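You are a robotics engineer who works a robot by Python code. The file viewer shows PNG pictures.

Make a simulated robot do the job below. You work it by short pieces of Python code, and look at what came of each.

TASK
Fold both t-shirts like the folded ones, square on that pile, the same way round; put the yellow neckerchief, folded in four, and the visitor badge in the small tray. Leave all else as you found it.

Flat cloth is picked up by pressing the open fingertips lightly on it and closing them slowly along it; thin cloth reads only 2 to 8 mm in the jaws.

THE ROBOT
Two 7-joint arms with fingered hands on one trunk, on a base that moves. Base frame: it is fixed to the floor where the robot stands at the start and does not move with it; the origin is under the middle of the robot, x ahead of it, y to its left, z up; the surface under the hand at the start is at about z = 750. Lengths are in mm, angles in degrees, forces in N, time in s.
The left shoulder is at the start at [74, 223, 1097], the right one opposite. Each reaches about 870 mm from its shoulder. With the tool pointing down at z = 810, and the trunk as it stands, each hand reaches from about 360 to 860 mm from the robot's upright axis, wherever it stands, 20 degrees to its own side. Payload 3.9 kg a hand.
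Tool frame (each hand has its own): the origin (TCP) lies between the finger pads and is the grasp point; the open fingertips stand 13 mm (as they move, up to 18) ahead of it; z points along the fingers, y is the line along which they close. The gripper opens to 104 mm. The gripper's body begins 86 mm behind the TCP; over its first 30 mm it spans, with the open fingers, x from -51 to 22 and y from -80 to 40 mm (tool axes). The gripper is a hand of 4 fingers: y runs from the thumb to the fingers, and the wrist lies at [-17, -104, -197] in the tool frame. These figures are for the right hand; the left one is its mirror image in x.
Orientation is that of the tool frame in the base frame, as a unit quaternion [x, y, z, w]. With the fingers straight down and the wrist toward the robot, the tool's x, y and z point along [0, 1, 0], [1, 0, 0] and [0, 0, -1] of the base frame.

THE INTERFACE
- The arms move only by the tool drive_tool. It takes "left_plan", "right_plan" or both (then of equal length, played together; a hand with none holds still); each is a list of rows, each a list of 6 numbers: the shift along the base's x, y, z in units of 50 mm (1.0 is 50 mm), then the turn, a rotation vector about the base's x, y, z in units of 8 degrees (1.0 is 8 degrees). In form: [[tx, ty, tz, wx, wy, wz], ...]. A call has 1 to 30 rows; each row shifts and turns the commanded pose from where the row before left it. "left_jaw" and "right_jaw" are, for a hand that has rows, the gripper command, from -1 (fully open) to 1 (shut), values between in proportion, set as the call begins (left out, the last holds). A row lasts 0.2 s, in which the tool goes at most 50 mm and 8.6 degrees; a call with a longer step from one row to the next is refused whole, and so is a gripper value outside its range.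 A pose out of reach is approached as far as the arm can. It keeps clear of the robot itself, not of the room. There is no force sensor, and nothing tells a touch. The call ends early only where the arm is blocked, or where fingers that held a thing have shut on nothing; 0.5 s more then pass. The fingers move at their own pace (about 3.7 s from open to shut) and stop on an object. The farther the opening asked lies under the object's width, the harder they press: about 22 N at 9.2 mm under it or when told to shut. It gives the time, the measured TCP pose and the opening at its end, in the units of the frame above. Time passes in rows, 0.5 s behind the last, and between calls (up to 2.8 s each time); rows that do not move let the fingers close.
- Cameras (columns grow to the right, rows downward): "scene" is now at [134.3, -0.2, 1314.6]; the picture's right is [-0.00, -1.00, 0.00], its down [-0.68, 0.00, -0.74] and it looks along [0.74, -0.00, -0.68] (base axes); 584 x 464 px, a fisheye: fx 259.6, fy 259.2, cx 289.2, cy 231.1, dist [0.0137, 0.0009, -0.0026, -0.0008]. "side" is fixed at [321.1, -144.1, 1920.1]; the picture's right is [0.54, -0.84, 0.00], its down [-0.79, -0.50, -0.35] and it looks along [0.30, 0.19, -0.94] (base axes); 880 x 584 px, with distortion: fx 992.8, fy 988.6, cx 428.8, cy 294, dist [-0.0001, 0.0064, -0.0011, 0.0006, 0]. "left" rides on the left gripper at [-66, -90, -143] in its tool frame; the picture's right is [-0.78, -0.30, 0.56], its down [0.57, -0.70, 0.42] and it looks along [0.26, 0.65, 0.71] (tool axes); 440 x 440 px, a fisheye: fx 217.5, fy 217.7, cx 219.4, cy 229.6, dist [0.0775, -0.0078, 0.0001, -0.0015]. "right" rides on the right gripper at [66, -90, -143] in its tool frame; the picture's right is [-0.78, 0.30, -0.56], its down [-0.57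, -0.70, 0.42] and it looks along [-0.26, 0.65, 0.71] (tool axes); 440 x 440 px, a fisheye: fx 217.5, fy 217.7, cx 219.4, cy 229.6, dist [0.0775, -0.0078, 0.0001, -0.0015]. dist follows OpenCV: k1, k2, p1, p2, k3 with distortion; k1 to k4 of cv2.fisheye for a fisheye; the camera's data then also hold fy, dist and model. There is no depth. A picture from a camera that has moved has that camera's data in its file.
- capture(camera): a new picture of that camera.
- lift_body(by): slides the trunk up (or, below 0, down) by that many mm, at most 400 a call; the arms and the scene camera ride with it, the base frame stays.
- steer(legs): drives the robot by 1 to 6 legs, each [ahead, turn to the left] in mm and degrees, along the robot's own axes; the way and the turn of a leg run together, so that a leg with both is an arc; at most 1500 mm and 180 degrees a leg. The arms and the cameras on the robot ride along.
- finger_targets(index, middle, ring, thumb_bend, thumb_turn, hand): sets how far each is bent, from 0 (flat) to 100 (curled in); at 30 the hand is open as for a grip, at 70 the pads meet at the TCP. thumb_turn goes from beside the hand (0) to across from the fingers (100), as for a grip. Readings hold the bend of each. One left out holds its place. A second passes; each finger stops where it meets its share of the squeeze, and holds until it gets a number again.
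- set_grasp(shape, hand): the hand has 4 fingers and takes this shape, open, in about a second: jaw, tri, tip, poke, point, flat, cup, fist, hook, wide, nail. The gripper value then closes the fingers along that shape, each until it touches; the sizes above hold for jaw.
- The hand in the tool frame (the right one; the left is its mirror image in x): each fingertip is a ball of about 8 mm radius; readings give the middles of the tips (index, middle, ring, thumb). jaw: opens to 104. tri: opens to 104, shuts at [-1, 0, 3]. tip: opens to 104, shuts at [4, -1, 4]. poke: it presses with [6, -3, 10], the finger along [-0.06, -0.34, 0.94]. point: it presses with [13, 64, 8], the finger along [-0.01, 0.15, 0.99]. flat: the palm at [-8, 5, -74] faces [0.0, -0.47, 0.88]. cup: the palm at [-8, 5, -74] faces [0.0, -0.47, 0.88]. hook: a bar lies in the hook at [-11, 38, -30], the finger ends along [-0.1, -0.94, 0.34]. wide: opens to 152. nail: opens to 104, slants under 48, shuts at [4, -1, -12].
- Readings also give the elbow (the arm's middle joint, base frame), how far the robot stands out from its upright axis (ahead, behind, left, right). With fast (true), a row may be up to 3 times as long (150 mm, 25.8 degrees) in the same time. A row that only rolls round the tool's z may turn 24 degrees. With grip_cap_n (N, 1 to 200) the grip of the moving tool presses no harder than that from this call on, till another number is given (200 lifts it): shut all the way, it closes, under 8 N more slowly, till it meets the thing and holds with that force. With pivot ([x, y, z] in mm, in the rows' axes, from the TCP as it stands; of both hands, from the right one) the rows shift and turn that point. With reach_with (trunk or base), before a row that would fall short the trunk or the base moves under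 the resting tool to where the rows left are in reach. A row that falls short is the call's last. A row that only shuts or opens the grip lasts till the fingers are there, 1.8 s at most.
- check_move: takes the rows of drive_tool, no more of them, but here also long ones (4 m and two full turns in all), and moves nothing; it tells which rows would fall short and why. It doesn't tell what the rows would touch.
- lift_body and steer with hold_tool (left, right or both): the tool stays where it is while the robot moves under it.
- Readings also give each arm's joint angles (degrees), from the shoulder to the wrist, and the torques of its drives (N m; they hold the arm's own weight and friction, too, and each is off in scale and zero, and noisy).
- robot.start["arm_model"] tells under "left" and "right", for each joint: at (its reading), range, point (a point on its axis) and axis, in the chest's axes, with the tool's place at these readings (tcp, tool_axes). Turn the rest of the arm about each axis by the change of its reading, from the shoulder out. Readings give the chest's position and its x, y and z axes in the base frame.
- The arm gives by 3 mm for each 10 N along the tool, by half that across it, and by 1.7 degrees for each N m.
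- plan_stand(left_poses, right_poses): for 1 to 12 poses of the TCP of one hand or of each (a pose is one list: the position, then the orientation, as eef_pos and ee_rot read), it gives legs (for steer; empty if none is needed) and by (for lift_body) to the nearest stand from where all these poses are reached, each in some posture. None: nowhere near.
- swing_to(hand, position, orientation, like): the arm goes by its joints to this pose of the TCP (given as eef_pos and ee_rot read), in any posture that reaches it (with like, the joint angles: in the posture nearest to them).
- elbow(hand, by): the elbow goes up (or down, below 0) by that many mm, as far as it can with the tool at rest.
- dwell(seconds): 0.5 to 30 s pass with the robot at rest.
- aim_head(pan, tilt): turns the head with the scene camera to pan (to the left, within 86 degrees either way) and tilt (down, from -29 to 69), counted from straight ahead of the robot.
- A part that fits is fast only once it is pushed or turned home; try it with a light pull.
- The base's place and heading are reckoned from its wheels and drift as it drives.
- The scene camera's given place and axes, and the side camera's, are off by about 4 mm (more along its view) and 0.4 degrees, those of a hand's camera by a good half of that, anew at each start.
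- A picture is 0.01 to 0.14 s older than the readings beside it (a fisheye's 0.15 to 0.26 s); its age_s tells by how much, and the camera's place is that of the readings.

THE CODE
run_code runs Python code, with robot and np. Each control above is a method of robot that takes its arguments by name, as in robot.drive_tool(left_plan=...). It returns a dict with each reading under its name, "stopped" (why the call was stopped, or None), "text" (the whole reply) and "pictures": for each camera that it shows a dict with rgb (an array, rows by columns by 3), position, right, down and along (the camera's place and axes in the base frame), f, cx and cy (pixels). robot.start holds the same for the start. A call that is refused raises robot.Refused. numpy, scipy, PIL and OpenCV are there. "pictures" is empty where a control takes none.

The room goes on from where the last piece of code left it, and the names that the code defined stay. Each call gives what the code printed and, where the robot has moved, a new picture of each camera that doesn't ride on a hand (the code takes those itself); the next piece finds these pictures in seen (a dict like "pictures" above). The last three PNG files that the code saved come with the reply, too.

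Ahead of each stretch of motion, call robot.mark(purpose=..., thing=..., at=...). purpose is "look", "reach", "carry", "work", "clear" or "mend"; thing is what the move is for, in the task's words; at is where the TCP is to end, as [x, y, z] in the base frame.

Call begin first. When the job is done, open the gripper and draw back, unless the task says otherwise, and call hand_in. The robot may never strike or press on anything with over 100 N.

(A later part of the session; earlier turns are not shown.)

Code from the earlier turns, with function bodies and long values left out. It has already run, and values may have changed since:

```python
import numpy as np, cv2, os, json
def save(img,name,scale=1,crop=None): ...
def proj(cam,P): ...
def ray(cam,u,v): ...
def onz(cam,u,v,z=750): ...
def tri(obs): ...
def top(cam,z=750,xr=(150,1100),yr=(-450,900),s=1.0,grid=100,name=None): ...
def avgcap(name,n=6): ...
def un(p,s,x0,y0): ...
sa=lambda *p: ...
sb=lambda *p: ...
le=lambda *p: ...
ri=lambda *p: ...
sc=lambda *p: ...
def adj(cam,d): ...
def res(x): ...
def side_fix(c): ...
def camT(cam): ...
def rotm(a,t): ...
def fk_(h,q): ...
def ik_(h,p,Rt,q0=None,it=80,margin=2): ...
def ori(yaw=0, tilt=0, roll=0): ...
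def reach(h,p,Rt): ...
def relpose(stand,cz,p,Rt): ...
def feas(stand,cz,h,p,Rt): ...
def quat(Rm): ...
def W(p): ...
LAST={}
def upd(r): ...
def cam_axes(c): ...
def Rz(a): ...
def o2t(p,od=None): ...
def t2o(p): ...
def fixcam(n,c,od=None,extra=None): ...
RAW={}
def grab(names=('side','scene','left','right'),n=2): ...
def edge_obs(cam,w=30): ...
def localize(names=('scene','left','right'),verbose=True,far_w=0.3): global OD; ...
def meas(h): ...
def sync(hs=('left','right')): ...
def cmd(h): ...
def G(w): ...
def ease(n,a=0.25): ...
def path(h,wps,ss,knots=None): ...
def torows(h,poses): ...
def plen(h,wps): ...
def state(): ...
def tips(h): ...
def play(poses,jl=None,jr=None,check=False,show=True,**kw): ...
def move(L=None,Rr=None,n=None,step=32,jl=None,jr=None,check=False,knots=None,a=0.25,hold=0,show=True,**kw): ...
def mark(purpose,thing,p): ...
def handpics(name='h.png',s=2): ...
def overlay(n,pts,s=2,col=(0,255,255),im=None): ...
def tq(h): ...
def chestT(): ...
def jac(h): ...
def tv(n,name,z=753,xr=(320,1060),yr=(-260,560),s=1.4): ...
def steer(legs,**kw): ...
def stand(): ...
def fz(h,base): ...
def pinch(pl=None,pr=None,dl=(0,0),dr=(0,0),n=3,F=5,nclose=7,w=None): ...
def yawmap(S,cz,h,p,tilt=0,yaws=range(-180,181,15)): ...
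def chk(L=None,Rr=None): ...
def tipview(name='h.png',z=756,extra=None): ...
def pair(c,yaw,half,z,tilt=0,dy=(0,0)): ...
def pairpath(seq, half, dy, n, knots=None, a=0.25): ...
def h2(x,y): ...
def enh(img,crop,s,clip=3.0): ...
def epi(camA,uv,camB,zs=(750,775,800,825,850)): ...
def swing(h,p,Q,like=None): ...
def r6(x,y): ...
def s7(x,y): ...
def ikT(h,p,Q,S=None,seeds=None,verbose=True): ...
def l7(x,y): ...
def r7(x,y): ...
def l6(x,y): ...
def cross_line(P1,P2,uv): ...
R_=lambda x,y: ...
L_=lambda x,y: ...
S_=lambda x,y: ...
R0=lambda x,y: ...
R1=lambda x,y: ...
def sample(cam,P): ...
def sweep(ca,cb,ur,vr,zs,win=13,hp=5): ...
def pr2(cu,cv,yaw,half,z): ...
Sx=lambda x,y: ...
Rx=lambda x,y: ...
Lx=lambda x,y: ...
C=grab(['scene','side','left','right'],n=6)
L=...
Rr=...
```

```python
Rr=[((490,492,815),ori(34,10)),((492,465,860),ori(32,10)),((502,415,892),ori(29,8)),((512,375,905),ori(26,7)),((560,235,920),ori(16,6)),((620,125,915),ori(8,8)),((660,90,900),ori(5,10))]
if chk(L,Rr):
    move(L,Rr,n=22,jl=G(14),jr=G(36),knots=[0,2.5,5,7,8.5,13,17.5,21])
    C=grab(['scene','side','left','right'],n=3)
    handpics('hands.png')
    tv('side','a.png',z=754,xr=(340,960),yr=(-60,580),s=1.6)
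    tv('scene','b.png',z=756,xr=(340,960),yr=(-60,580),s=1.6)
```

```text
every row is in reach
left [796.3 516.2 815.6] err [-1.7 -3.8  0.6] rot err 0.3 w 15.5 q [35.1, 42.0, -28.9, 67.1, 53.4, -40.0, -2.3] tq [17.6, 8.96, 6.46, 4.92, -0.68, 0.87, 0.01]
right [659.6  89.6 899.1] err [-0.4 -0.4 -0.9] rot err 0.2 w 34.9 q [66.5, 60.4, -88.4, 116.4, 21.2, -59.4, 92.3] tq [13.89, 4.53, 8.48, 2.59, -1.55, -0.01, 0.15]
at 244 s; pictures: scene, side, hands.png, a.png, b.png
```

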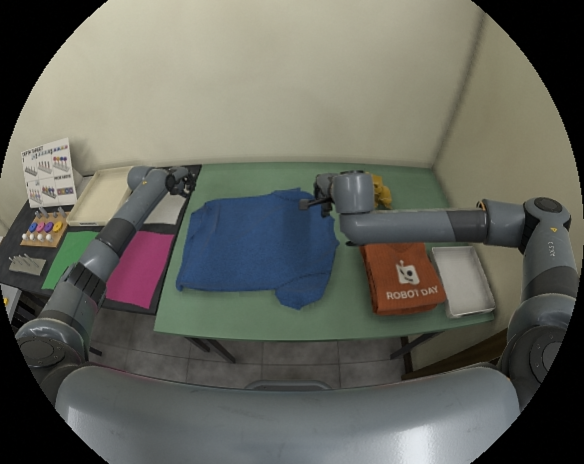

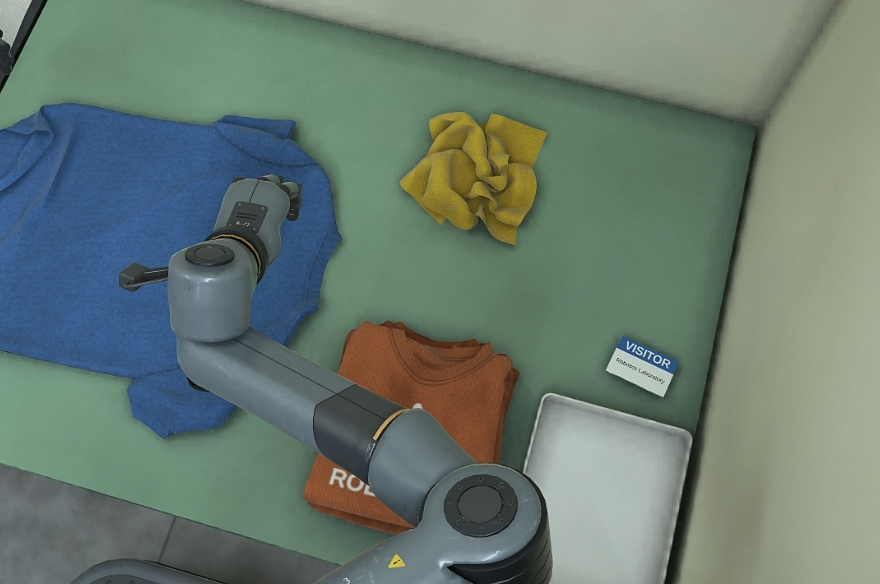

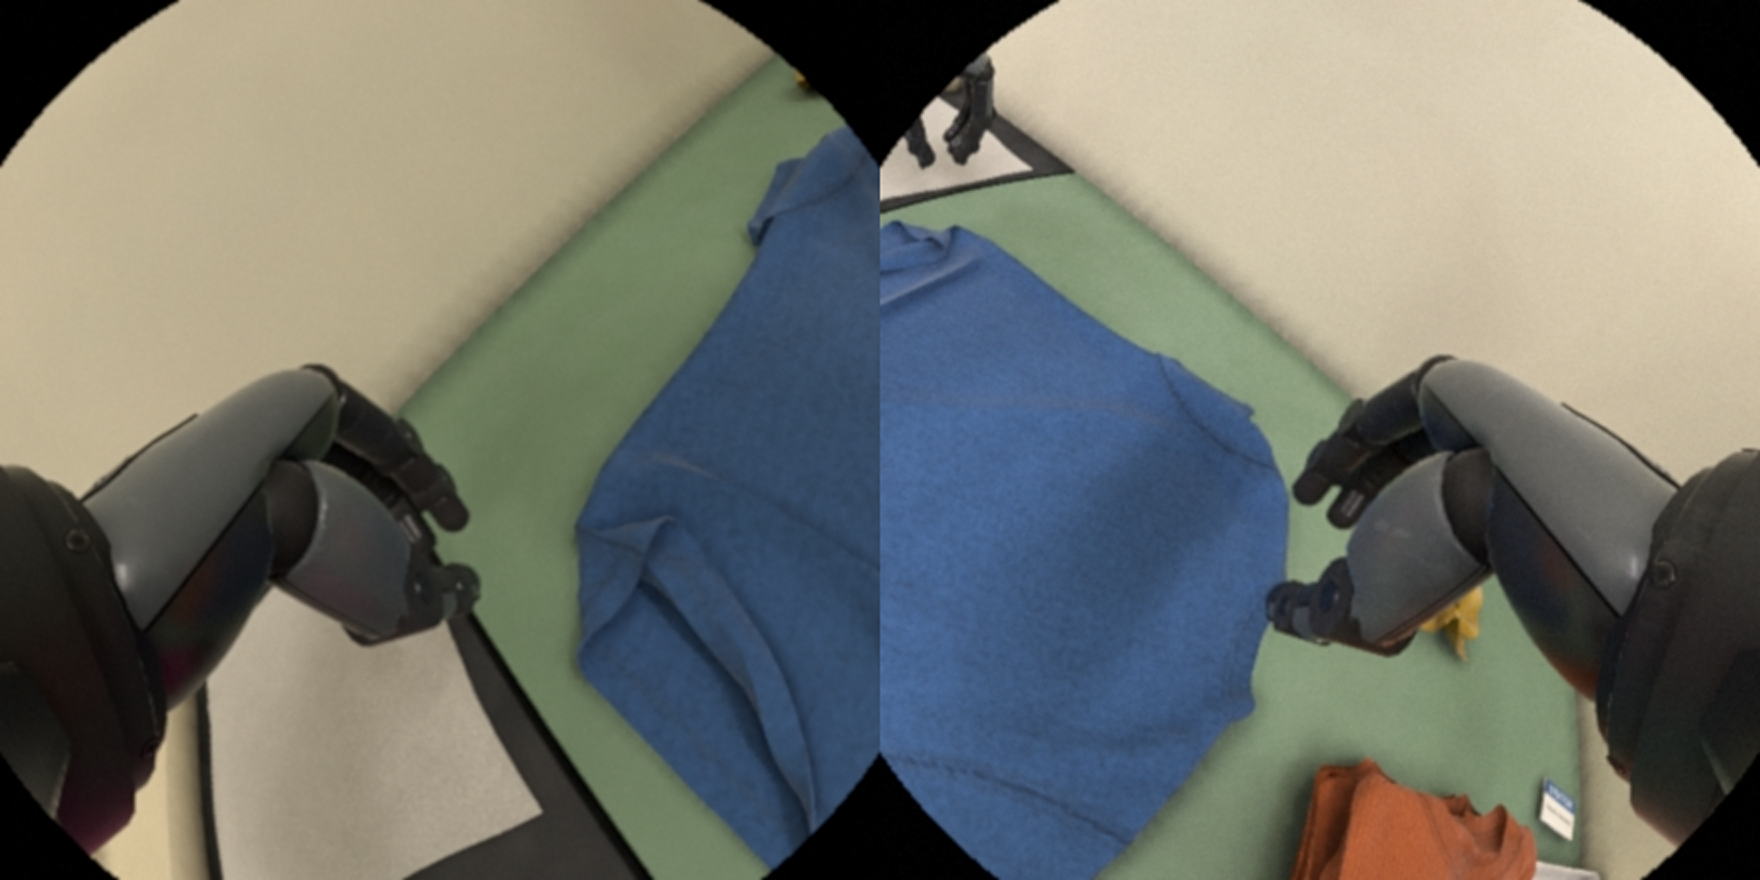

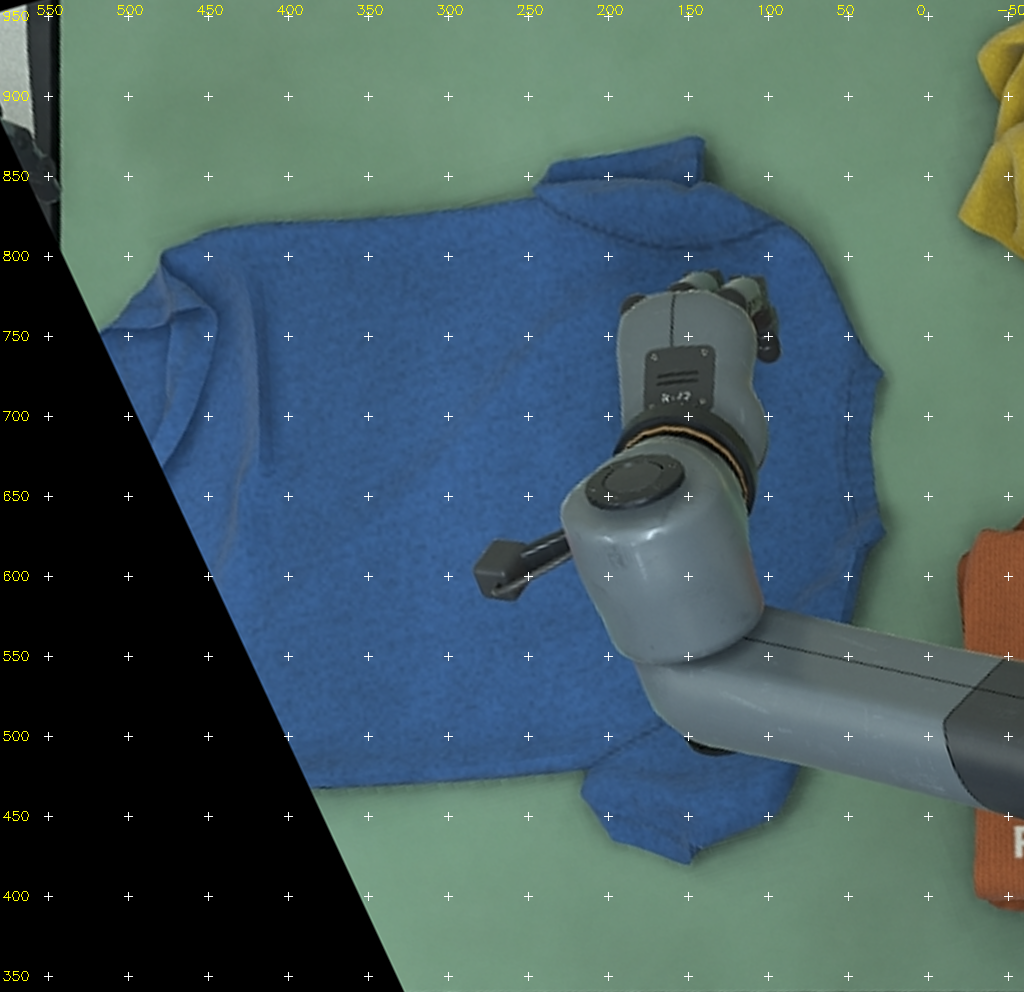

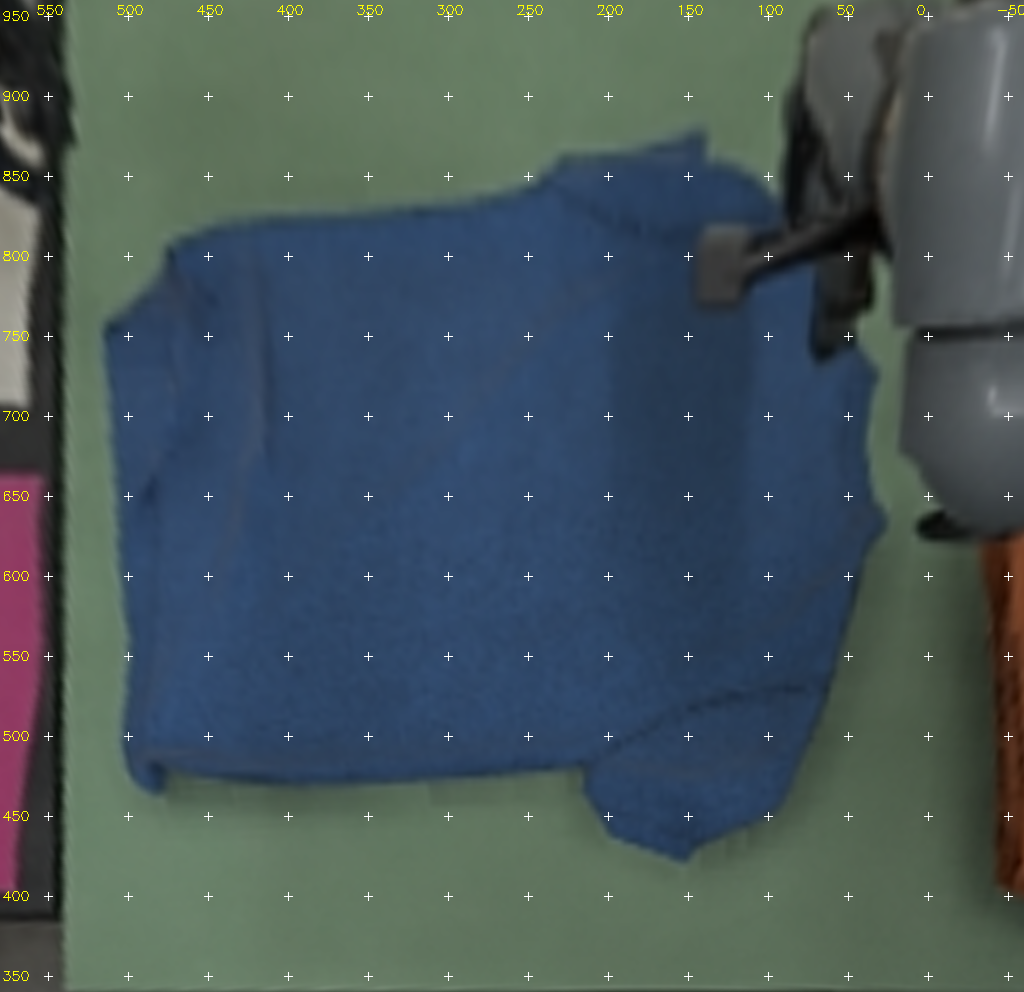

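```python
C=grab(['scene','side','left','right'],n=6)
save(enh(C['left']['rgb'],(260,200,440,440),5),'l.png')
save(enh(C['side']['rgb'],(0,90,110,220),8),'s.png')
save(enh(C['right']['rgb'],(0,95,90,165),10),'r.png')
```

```text
at 244 s; pictures: l.png, s.png, r.png
```

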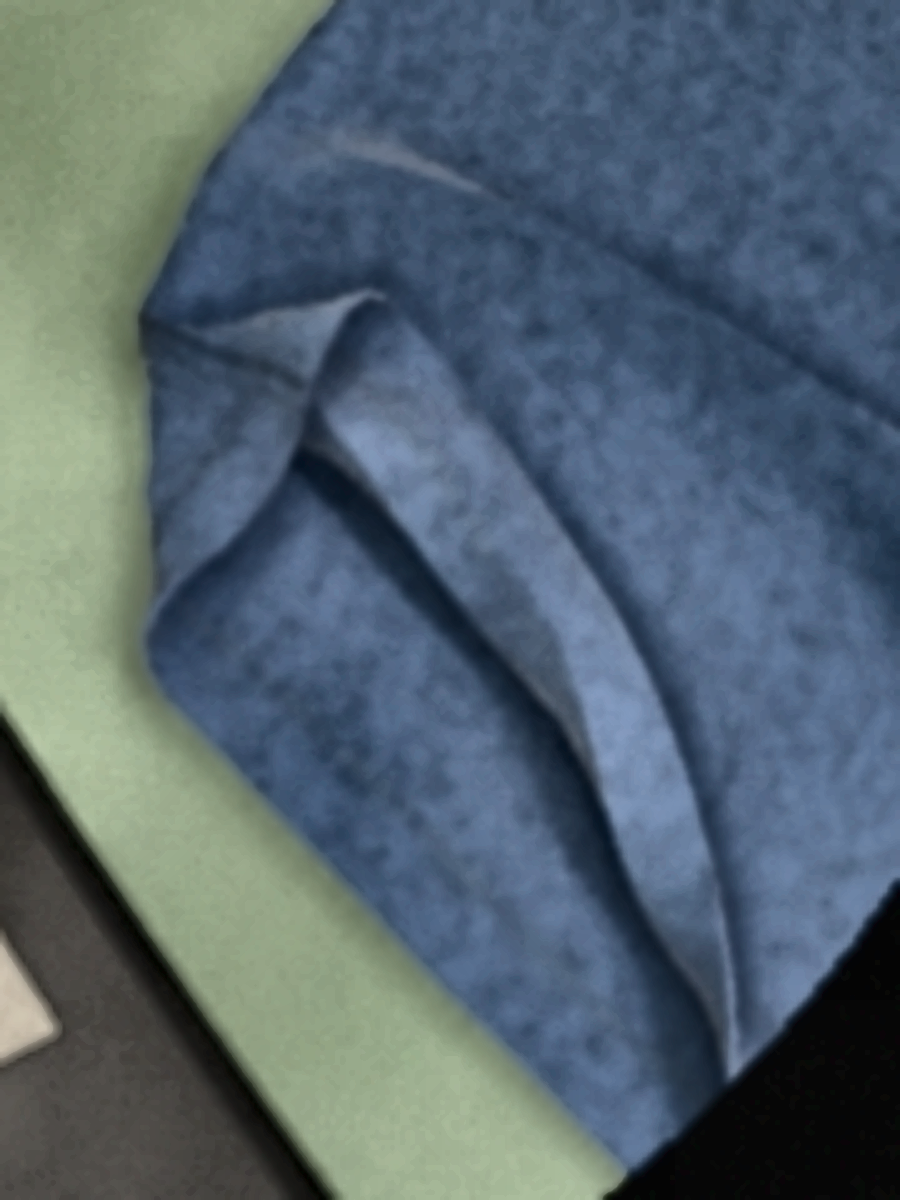

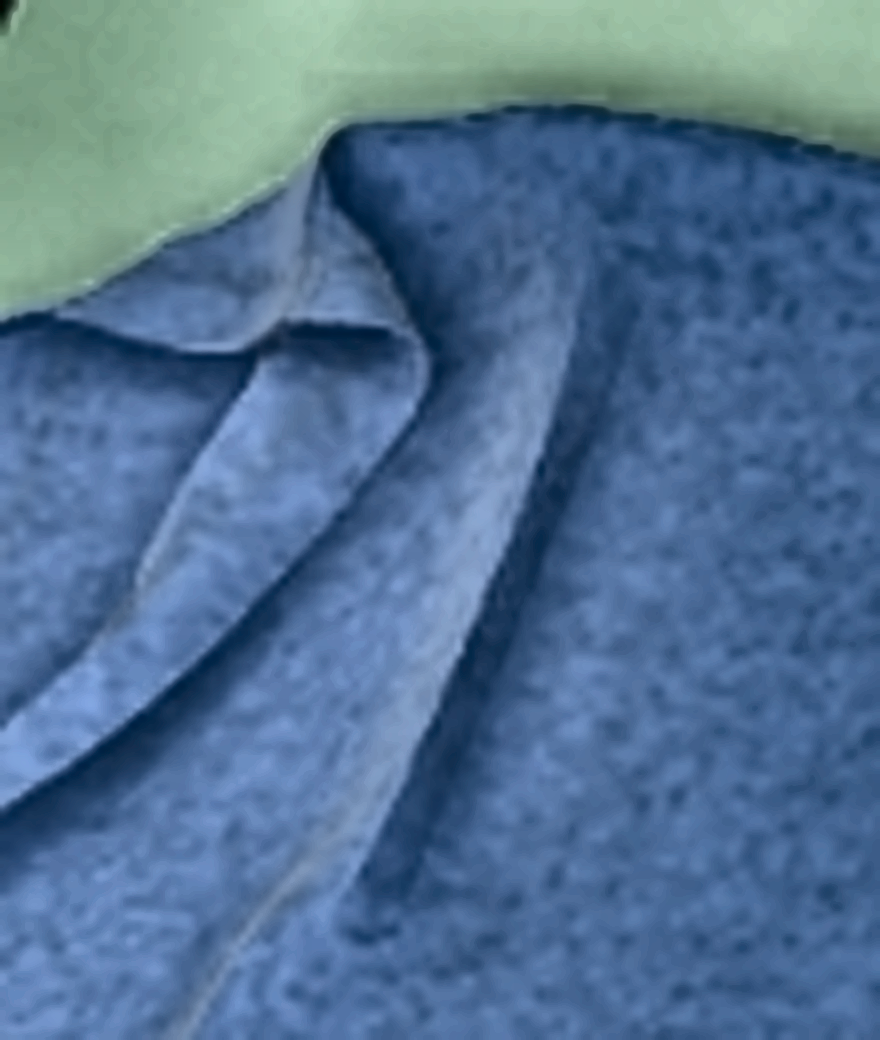

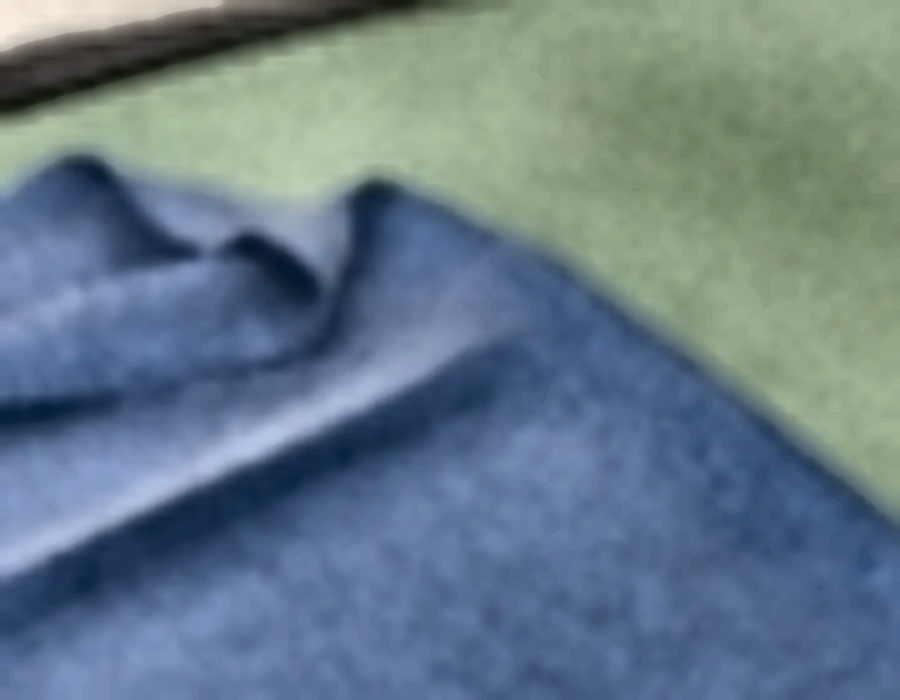

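```python
Sx=lambda x,y:(C['side'],x/8,y/8+90)
Lx=lambda x,y:(C['left'],x/5+260,y/5+200)
Rx=lambda x,y:(C['right'],x/10,y/10+95)
for nm,o in (('seam end',[Sx(275,335),Lx(307,395),Rx(210,255)]),('seam fold',[Sx(330,130),Lx(143,320),Rx(370,182)]),('back hem bend',[Sx(405,330),Lx(375,292)]),('front hem bend',[Sx(50,315),Lx(155,605),Rx(75,160)]),('strip',[Sx(140,590),Lx(570,700)])):
    p,e=tri(o); print(nm,np.round(p),np.round(e,1))
print('cuff top',tri([(C['side'],295,121),(C['right'],*h2(1252,408))]), tri([(C['side'],295,121),(C['left'],*h2(780,163))]))
print('cuff low',tri([(C['side'],226,115),(C['left'],*h2(752,242))]))
S=(142,178,0)
for h,p,ts in (('left',(770,475,772),(0,)),('left',(825,520,790),(0,15)),('left',(660,510,787),(-35,)),('right',(862,175,762),(0,)),('right',(935,150,800),(0,15)),('right',(590,150,787),(-35,)),
               ('right',(435,150,762),(0,)),('left',(475,495,762),(0,)),('left',(745,45,765),(0,)),('right',(590,45,765),(0,)),('left',(745,470,790),(0,)),('right',(590,470,790),(0,))):
    for t in ts:
        print('%5s'%h,'%18s'%(p,),'%3d'%t,end=' '); r=yawmap(S,1187,h,p,t,range(-105,106,15)); 
        if r is not None: print(r)
```

```text
seam end [758. 462. 769.] [3.2 0.9 2.5]
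seam fold [798. 471. 766.] [3.  1.  3.9]
back hem bend [761. 441. 772.] [0.4 0.4]
front hem bend [754. 504. 764.] [3.  1.2 3.5]
strip [700. 467. 768.] [6. 6.]
cuff top (array([865.07, 137.57, 774.38]), array([2.4, 2.4])) (array([870.37, 138.86, 765.29]), array([1.8, 1.8]))
cuff low (array([855.77, 233.77, 752.92]), array([1.9, 1.9]))
 left    (770, 475, 772)   0 .##############
 left    (825, 520, 790)   0 ...############
 left    (825, 520, 790)  15 ...###########.
 left    (660, 510, 787) -35 ###############
right    (862, 175, 762)   0 .....######....
right    (935, 150, 800)   0 ...............
right    (935, 150, 800)  15 ......####.....
right    (590, 150, 787) -35 ###############
right    (435, 150, 762)   0 .##############
 left    (475, 495, 762)   0 ###############
 left     (745, 45, 765)   0 .##########....
right     (590, 45, 765)   0 .##############
 left    (745, 470, 790)   0 ###############
right    (590, 470, 790)   0 .......########
at 244 s; pictures: none, as the robot has not moved
```

```python
mark('reach','blue t-shirt, far sleeve and hem corner',(870,148,764))
steer([[86,0]],hold_tool='left')
C=grab(['scene','side','left','right'],n=2)
localize(); C={n:fixcam(n,RAW[n]) for n in RAW}
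sync(); print(stand())
L=[((778,485,822),ori(-38,5)),((765,463,808),ori(-55,0))]
Rr=[((820,125,865),ori(3,5)),((871,148,805),ori(0,0))]
if chk(L,Rr):
    move(L,Rr,n=7,jl=G(30),jr=G(22))
C=grab(['scene','side','left','right'],n=4)
tipview('hands.png',z=760)
save(enh(C['side']['rgb'],(0,60,360,260),4),'s.png')
```

```text
OD [  5.61   3.49 -16.63]
scene {'near': (63, 0.3), 'far': (49, 1.9), 'left': (43, 0.2), 'right': (11, 0.7)}
left {'far': (3, 6.3), 'left': (2, -1.9)}
right {'right': (1, 3.7)}
[ 146.3   176.76    0.18 1187.3 ]
every row is in reach
left [765.5 463.  807.5] err [ 0.5 -0.  -0.5] rot err 0.0 w 30.2 q [30.4, 52.3, -30.7, 83.8, 82.4, -59.6, -40.0] tq [15.76, 8.73, 7.88, 3.98, -0.37, 0.52, 0.08]
right [871.3 147.8 804.6] err [ 0.3 -0.2 -0.4] rot err 0.2 w 23.8 q [70.7, 25.8, -89.9, 63.4, 44.4, -48.5, 76.2] tq [18.18, 3.79, 7.13, 1.47, -1.47, 0.2, 0.1]
at 249 s; pictures: scene, side, hands.png, s.png
```

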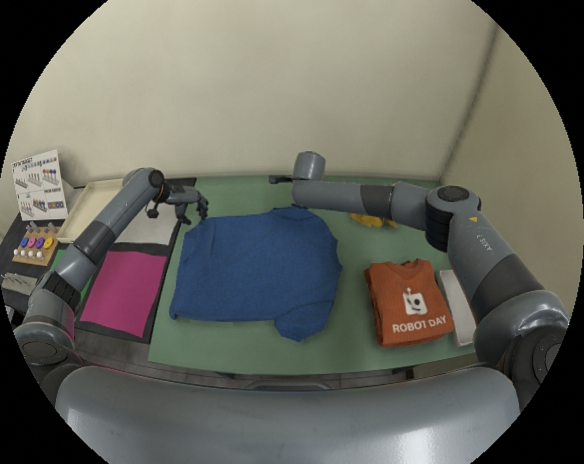

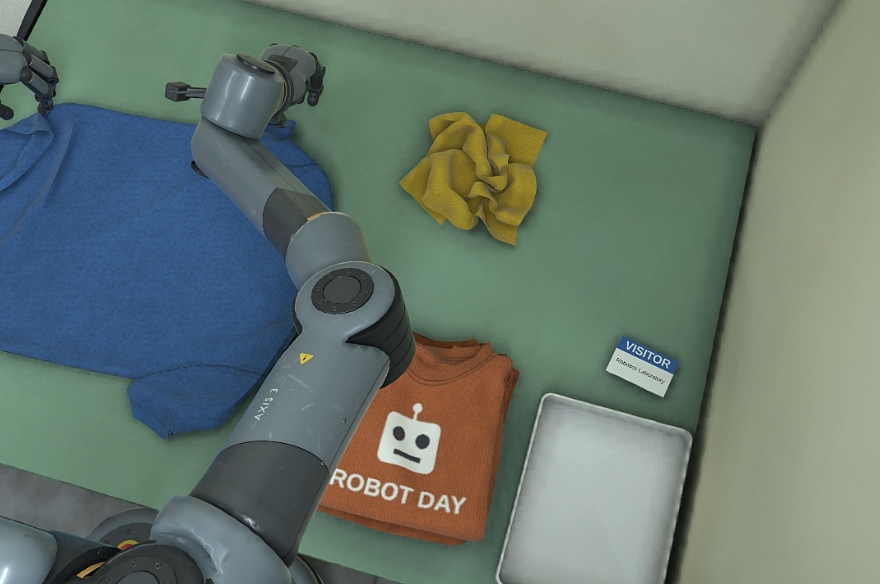

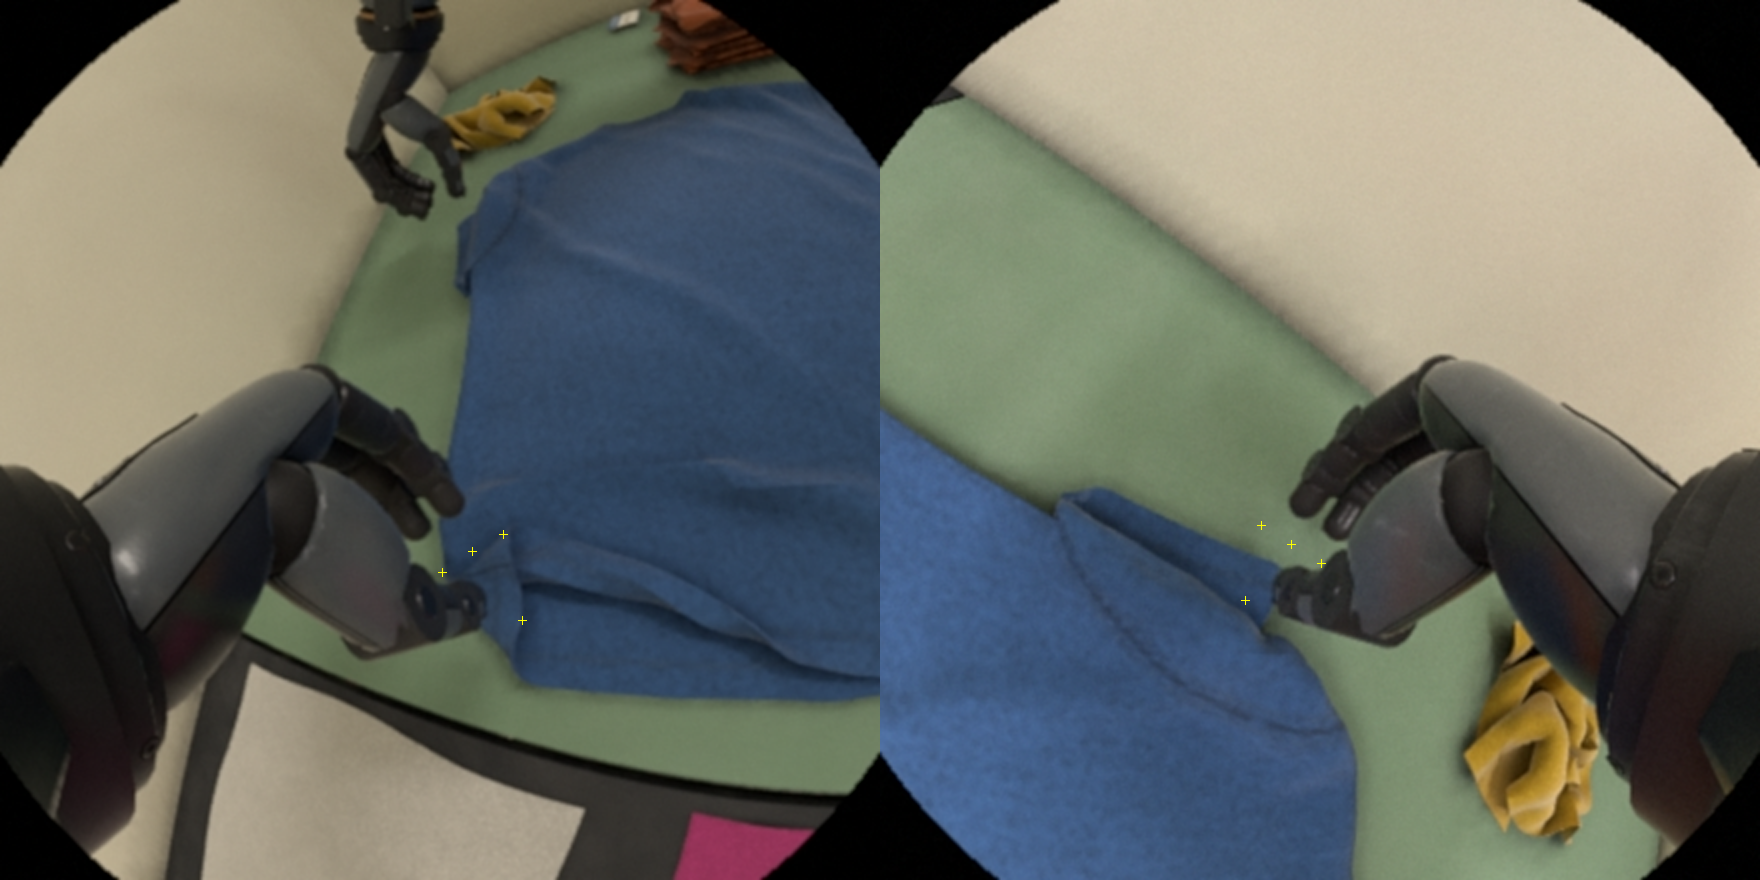

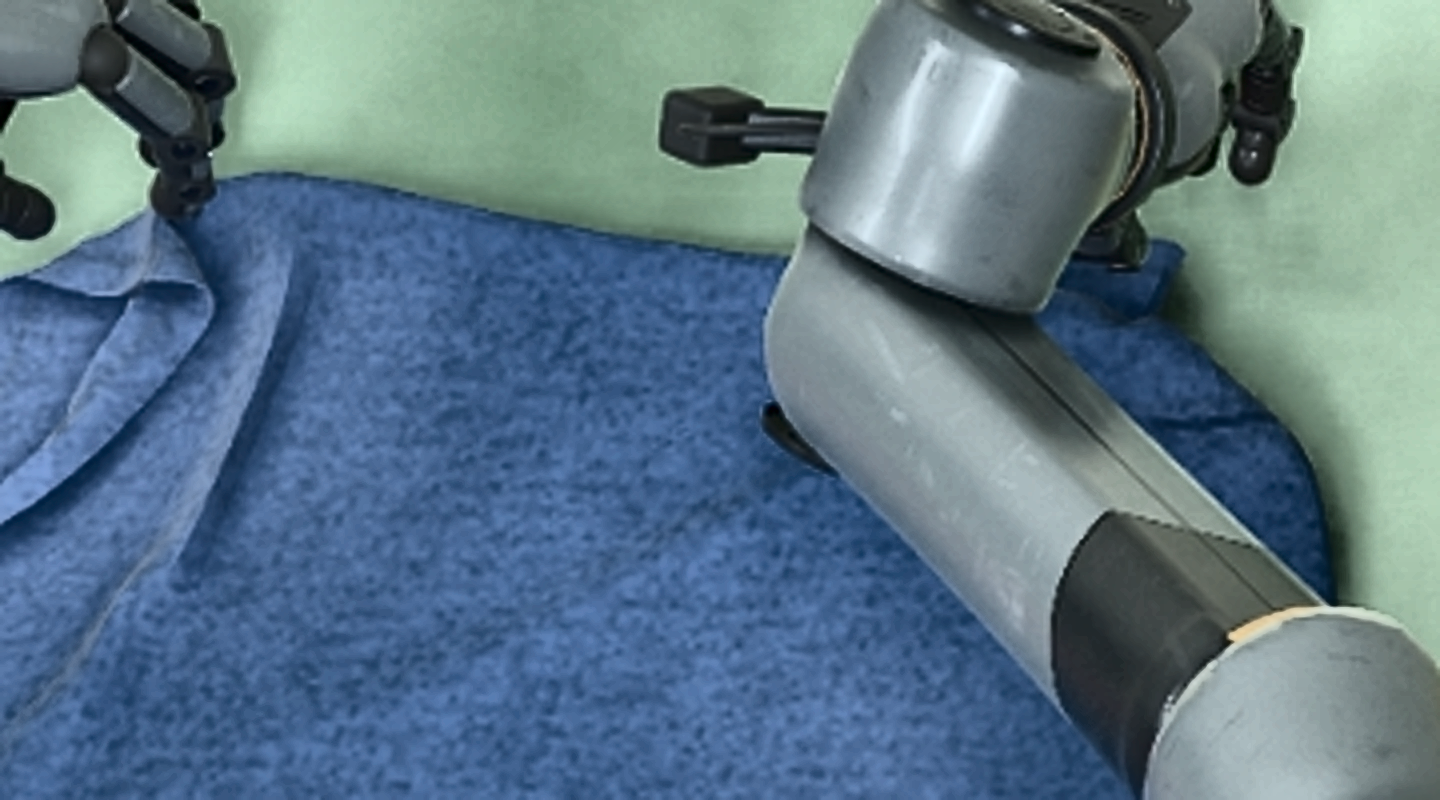

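```python
move([((764,464,773),ori(-55,0))],[((870,150,762.5),ori(0,0))],n=4,show=False)
move([((764,464,773),ori(-55,0))],[((868,150,762.5),ori(0,0))],n=1,jl=1,jr=1,hold=6,show=False)
mark('work','blue t-shirt, pull sleeve and hem corner out',(925,145,795))
L=[((772,472,788),ori(-48,2)),((796,500,792),ori(-25,5)),((806,512,790),ori(-10,5))]
Rr=[((878,149,776),ori(0,4)),((905,144,790),ori(2,11)),((922,140,794),ori(3,16))]
if chk(L,Rr):
    move(L,Rr,n=8)
C=grab(['scene','side','left','right'],n=3)
handpics('hands.png')
tv('side','a.png',z=754,xr=(340,980),yr=(-60,580),s=1.6)
tv('scene','b.png',z=756,xr=(340,980),yr=(-60,580),s=1.6)
```

```text
every row is in reach
left [806.6 512.1 789.2] err [ 0.6  0.1 -0.8] rot err 0.3 w 0.0 q [21.5, 46.2, -27.4, 85.0, 40.4, -45.6, 15.2] tq [14.09, 9.14, 7.33, 5.29, -0.95, 0.81, 0.06]
right [921.7 140.  793.7] err [-0.3 -0.  -0.3] rot err 0.1 w 0.0 q [65.2, 21.5, -91.4, 50.4, 17.5, -34.5, 91.3] tq [18.81, 3.3, 6.02, 0.74, -1.02, -0.02, 0.12]
at 257 s; pictures: scene, side, hands.png, a.png, b.png
```

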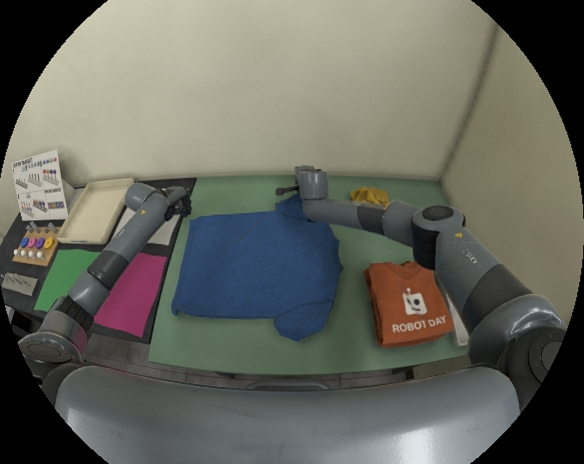

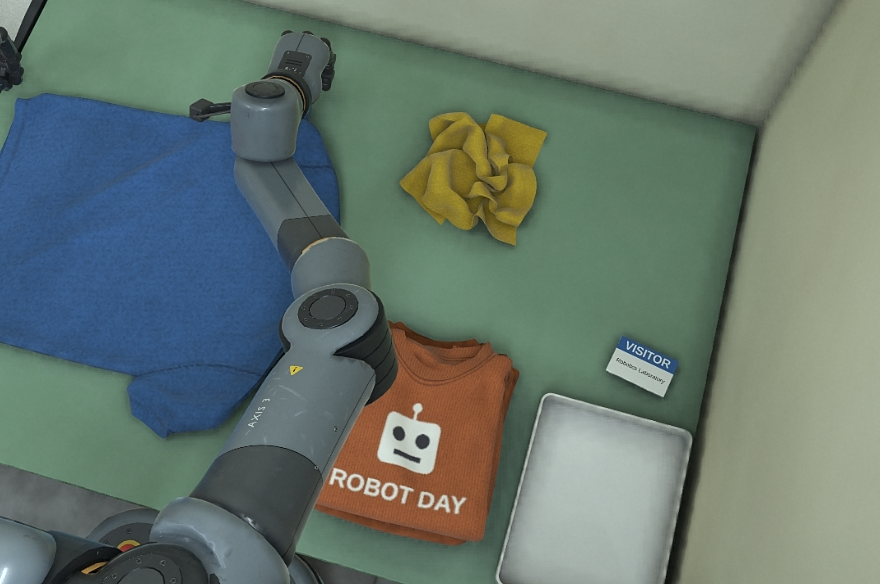

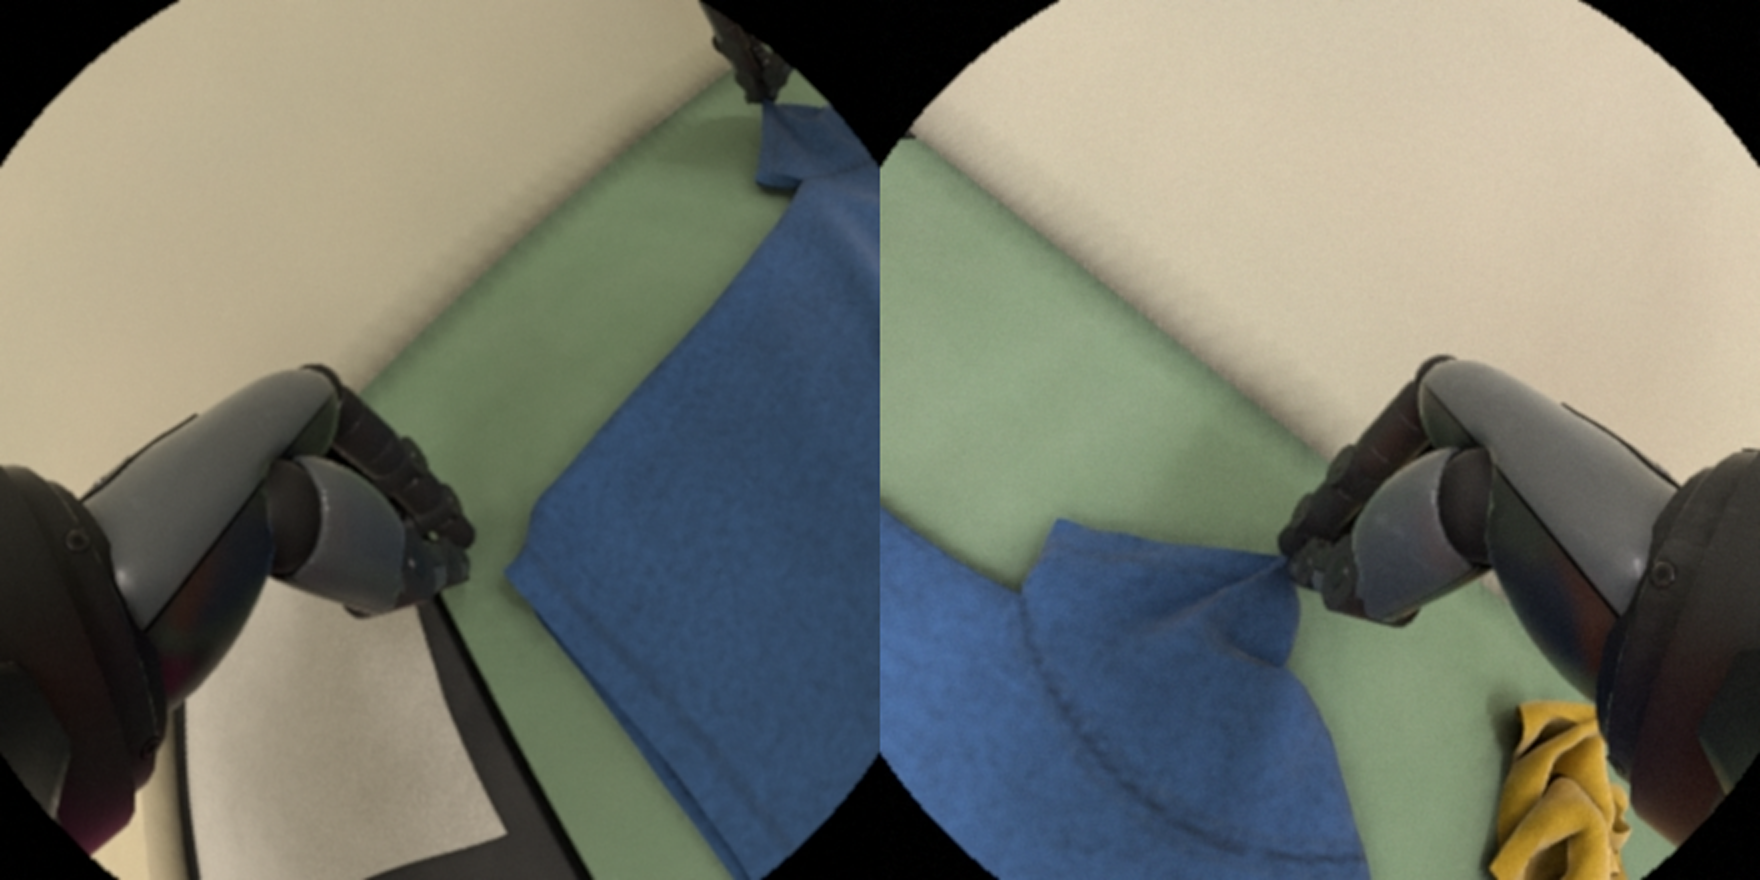

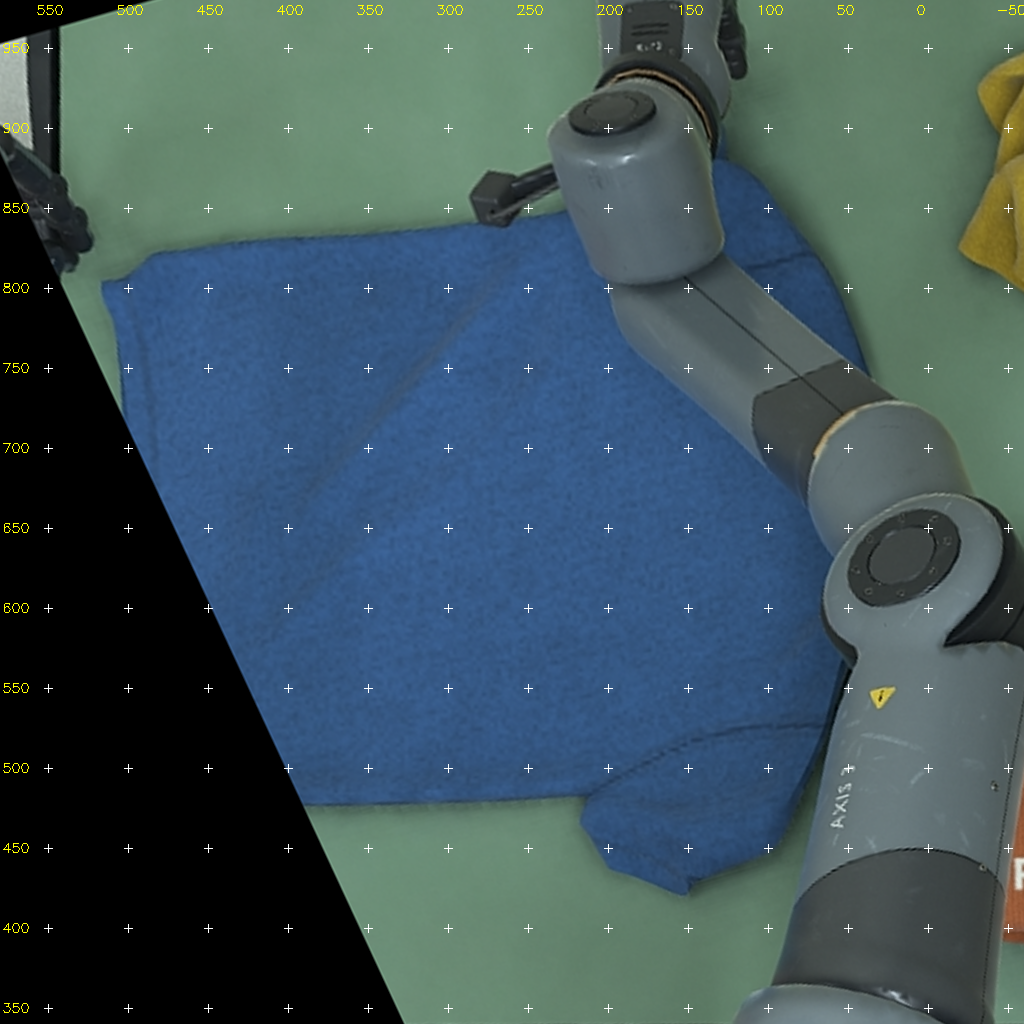

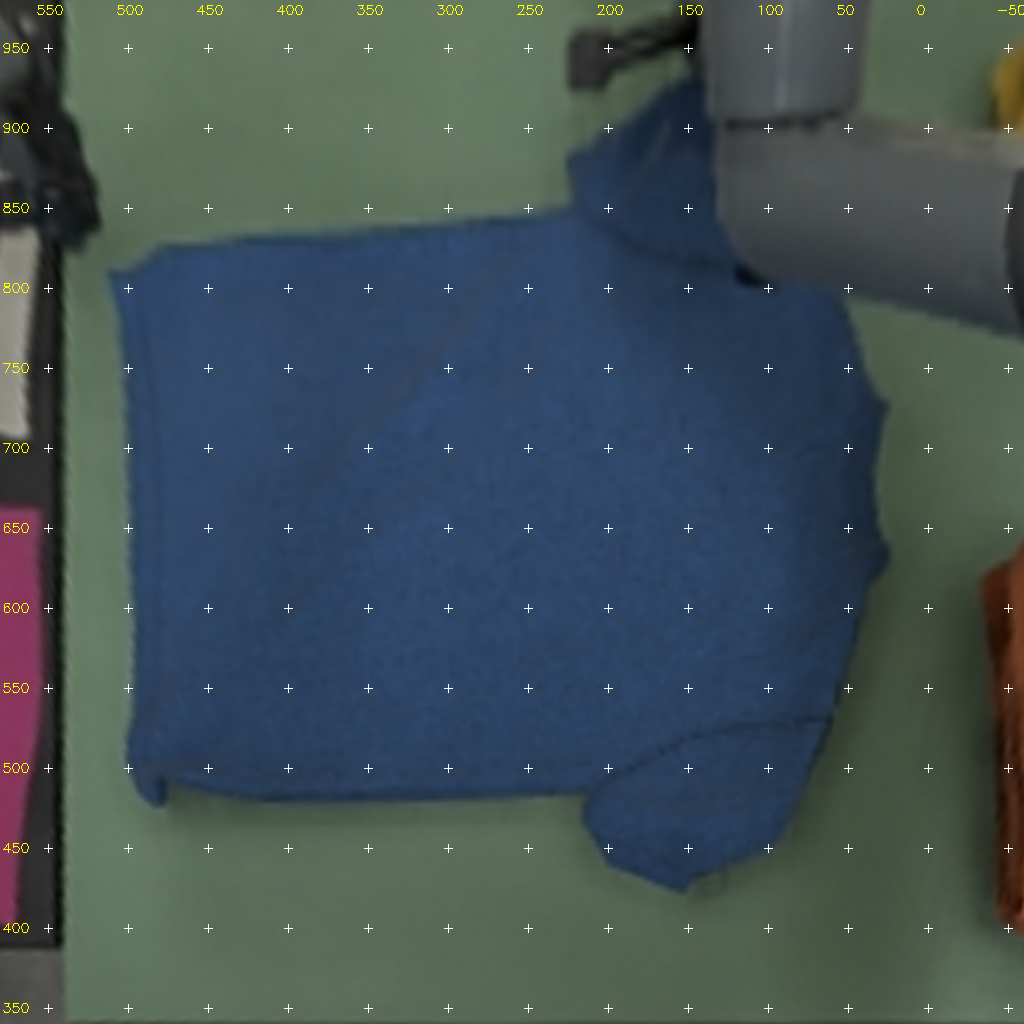

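```python
mark('reach','blue t-shirt, far hem corner',(805,482,762))
move([((806,495,792),ori(-4,2)),((805,483,782),ori(3,0)),((805,482,762),ori(3,0))],None,n=6,jl=G(32),show=False)
move([((805,482,762),ori(3,0))],None,n=1,jl=1,hold=6,show=False)
mark('work','blue t-shirt, fold far side',(606,115,788))
L=[((800,482,782),ori(3,-3)),((778,480,812),ori(3,-12)),((745,478,822),ori(3,-20)),((712,476,806),ori(3,-29)),((692,475,786),ori(3,-35))]
Rr=[((908,135,828),ori(3,12)),((850,129,893),ori(3,-2)),((765,124,915),ori(3,-16)),((668,119,868),ori(3,-28)),((606,115,790),ori(3,-35))]
ok=chk(L,Rr)
if ok:
    move(L[:1],Rr[:1],n=2)
    C=grab(['left'],n=2); save(C['left']['rgb'],'l.png',2)
```

```text
every row is in reach
left [799.8 482.1 780.8] err [-0.2  0.1 -1.2] rot err 0.2 w 0.0 q [24.7, 40.2, -29.7, 84.2, 28.8, -58.8, 33.3] tq [15.49, 7.34, 6.61, 5.14, -1.02, 0.57, 0.0]
right [907.9 134.9 827.1] err [-0.1 -0.1 -0.9] rot err 0.2 w 0.0 q [69.5, 28.7, -91.6, 63.0, 27.6, -40.3, 85.8] tq [19.13, 3.59, 6.89, 0.48, -1.13, 0.1, 0.05]
at 264 s; pictures: scene, side, l.png
```

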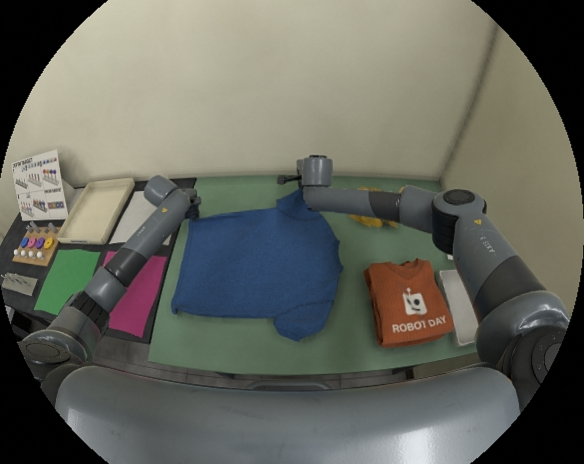

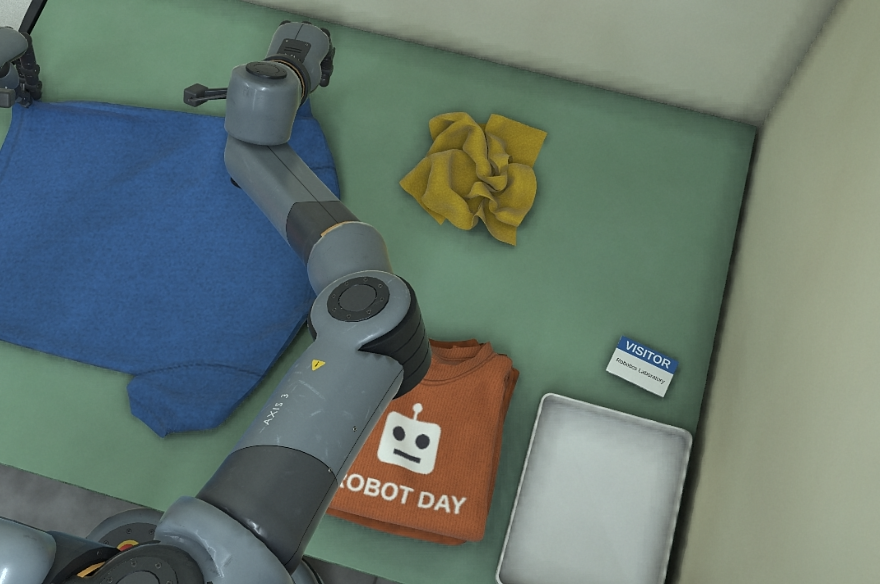

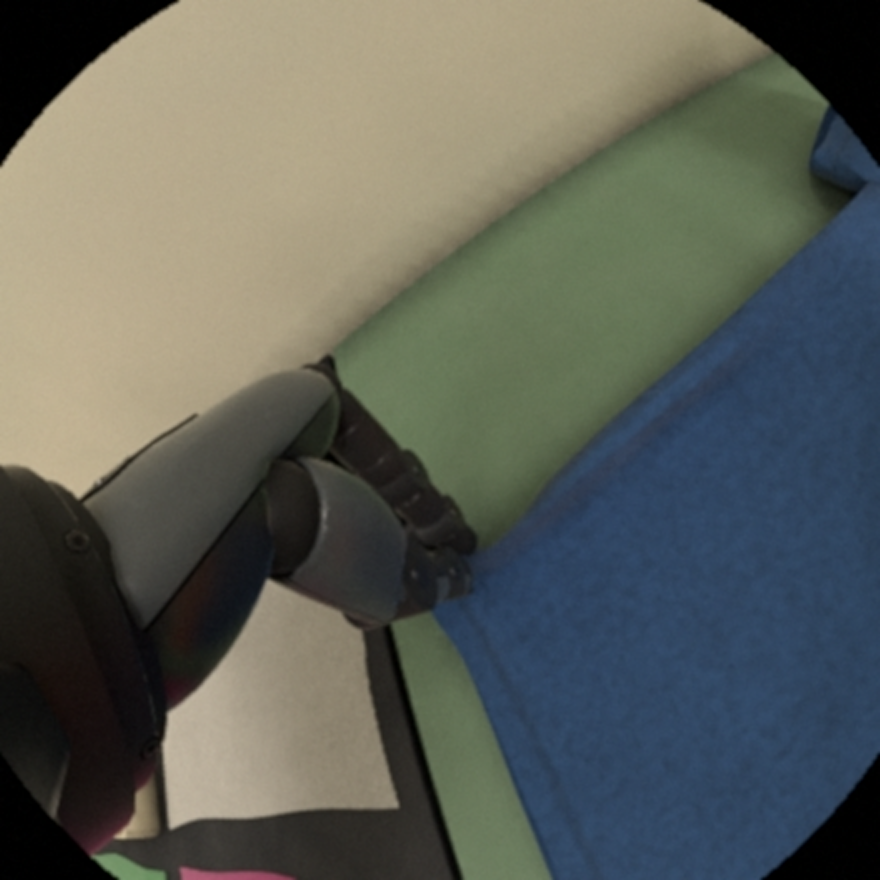

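```python
move(L[1:],Rr[1:],n=14)
C=grab(['scene','side','left','right'],n=3)
handpics('hands.png')
tv('side','a.png',z=758,xr=(340,980),yr=(-60,580),s=1.6)
tv('scene','b.png',z=758,xr=(340,980),yr=(-60,580),s=1.6)
```

```text
left [692.3 475.  785.8] err [ 0.3  0.  -0.2] rot err 0.2 w 0.0 q [28.3, 42.2, -29.2, 86.5, 48.8, -91.2, 29.6] tq [14.7, 7.9, 6.7, 4.98, -0.92, 0.02, 0.03]
right [606.1 114.8 789.5] err [ 0.1 -0.2 -0.5] rot err 0.2 w 0.0 q [69.0, 48.4, -91.2, 109.0, 70.3, -67.3, 76.2] tq [13.74, 3.33, 7.54, 2.21, -1.15, 0.08, 0.07]
at 268 s; pictures: scene, side, hands.png, a.png, b.png
```

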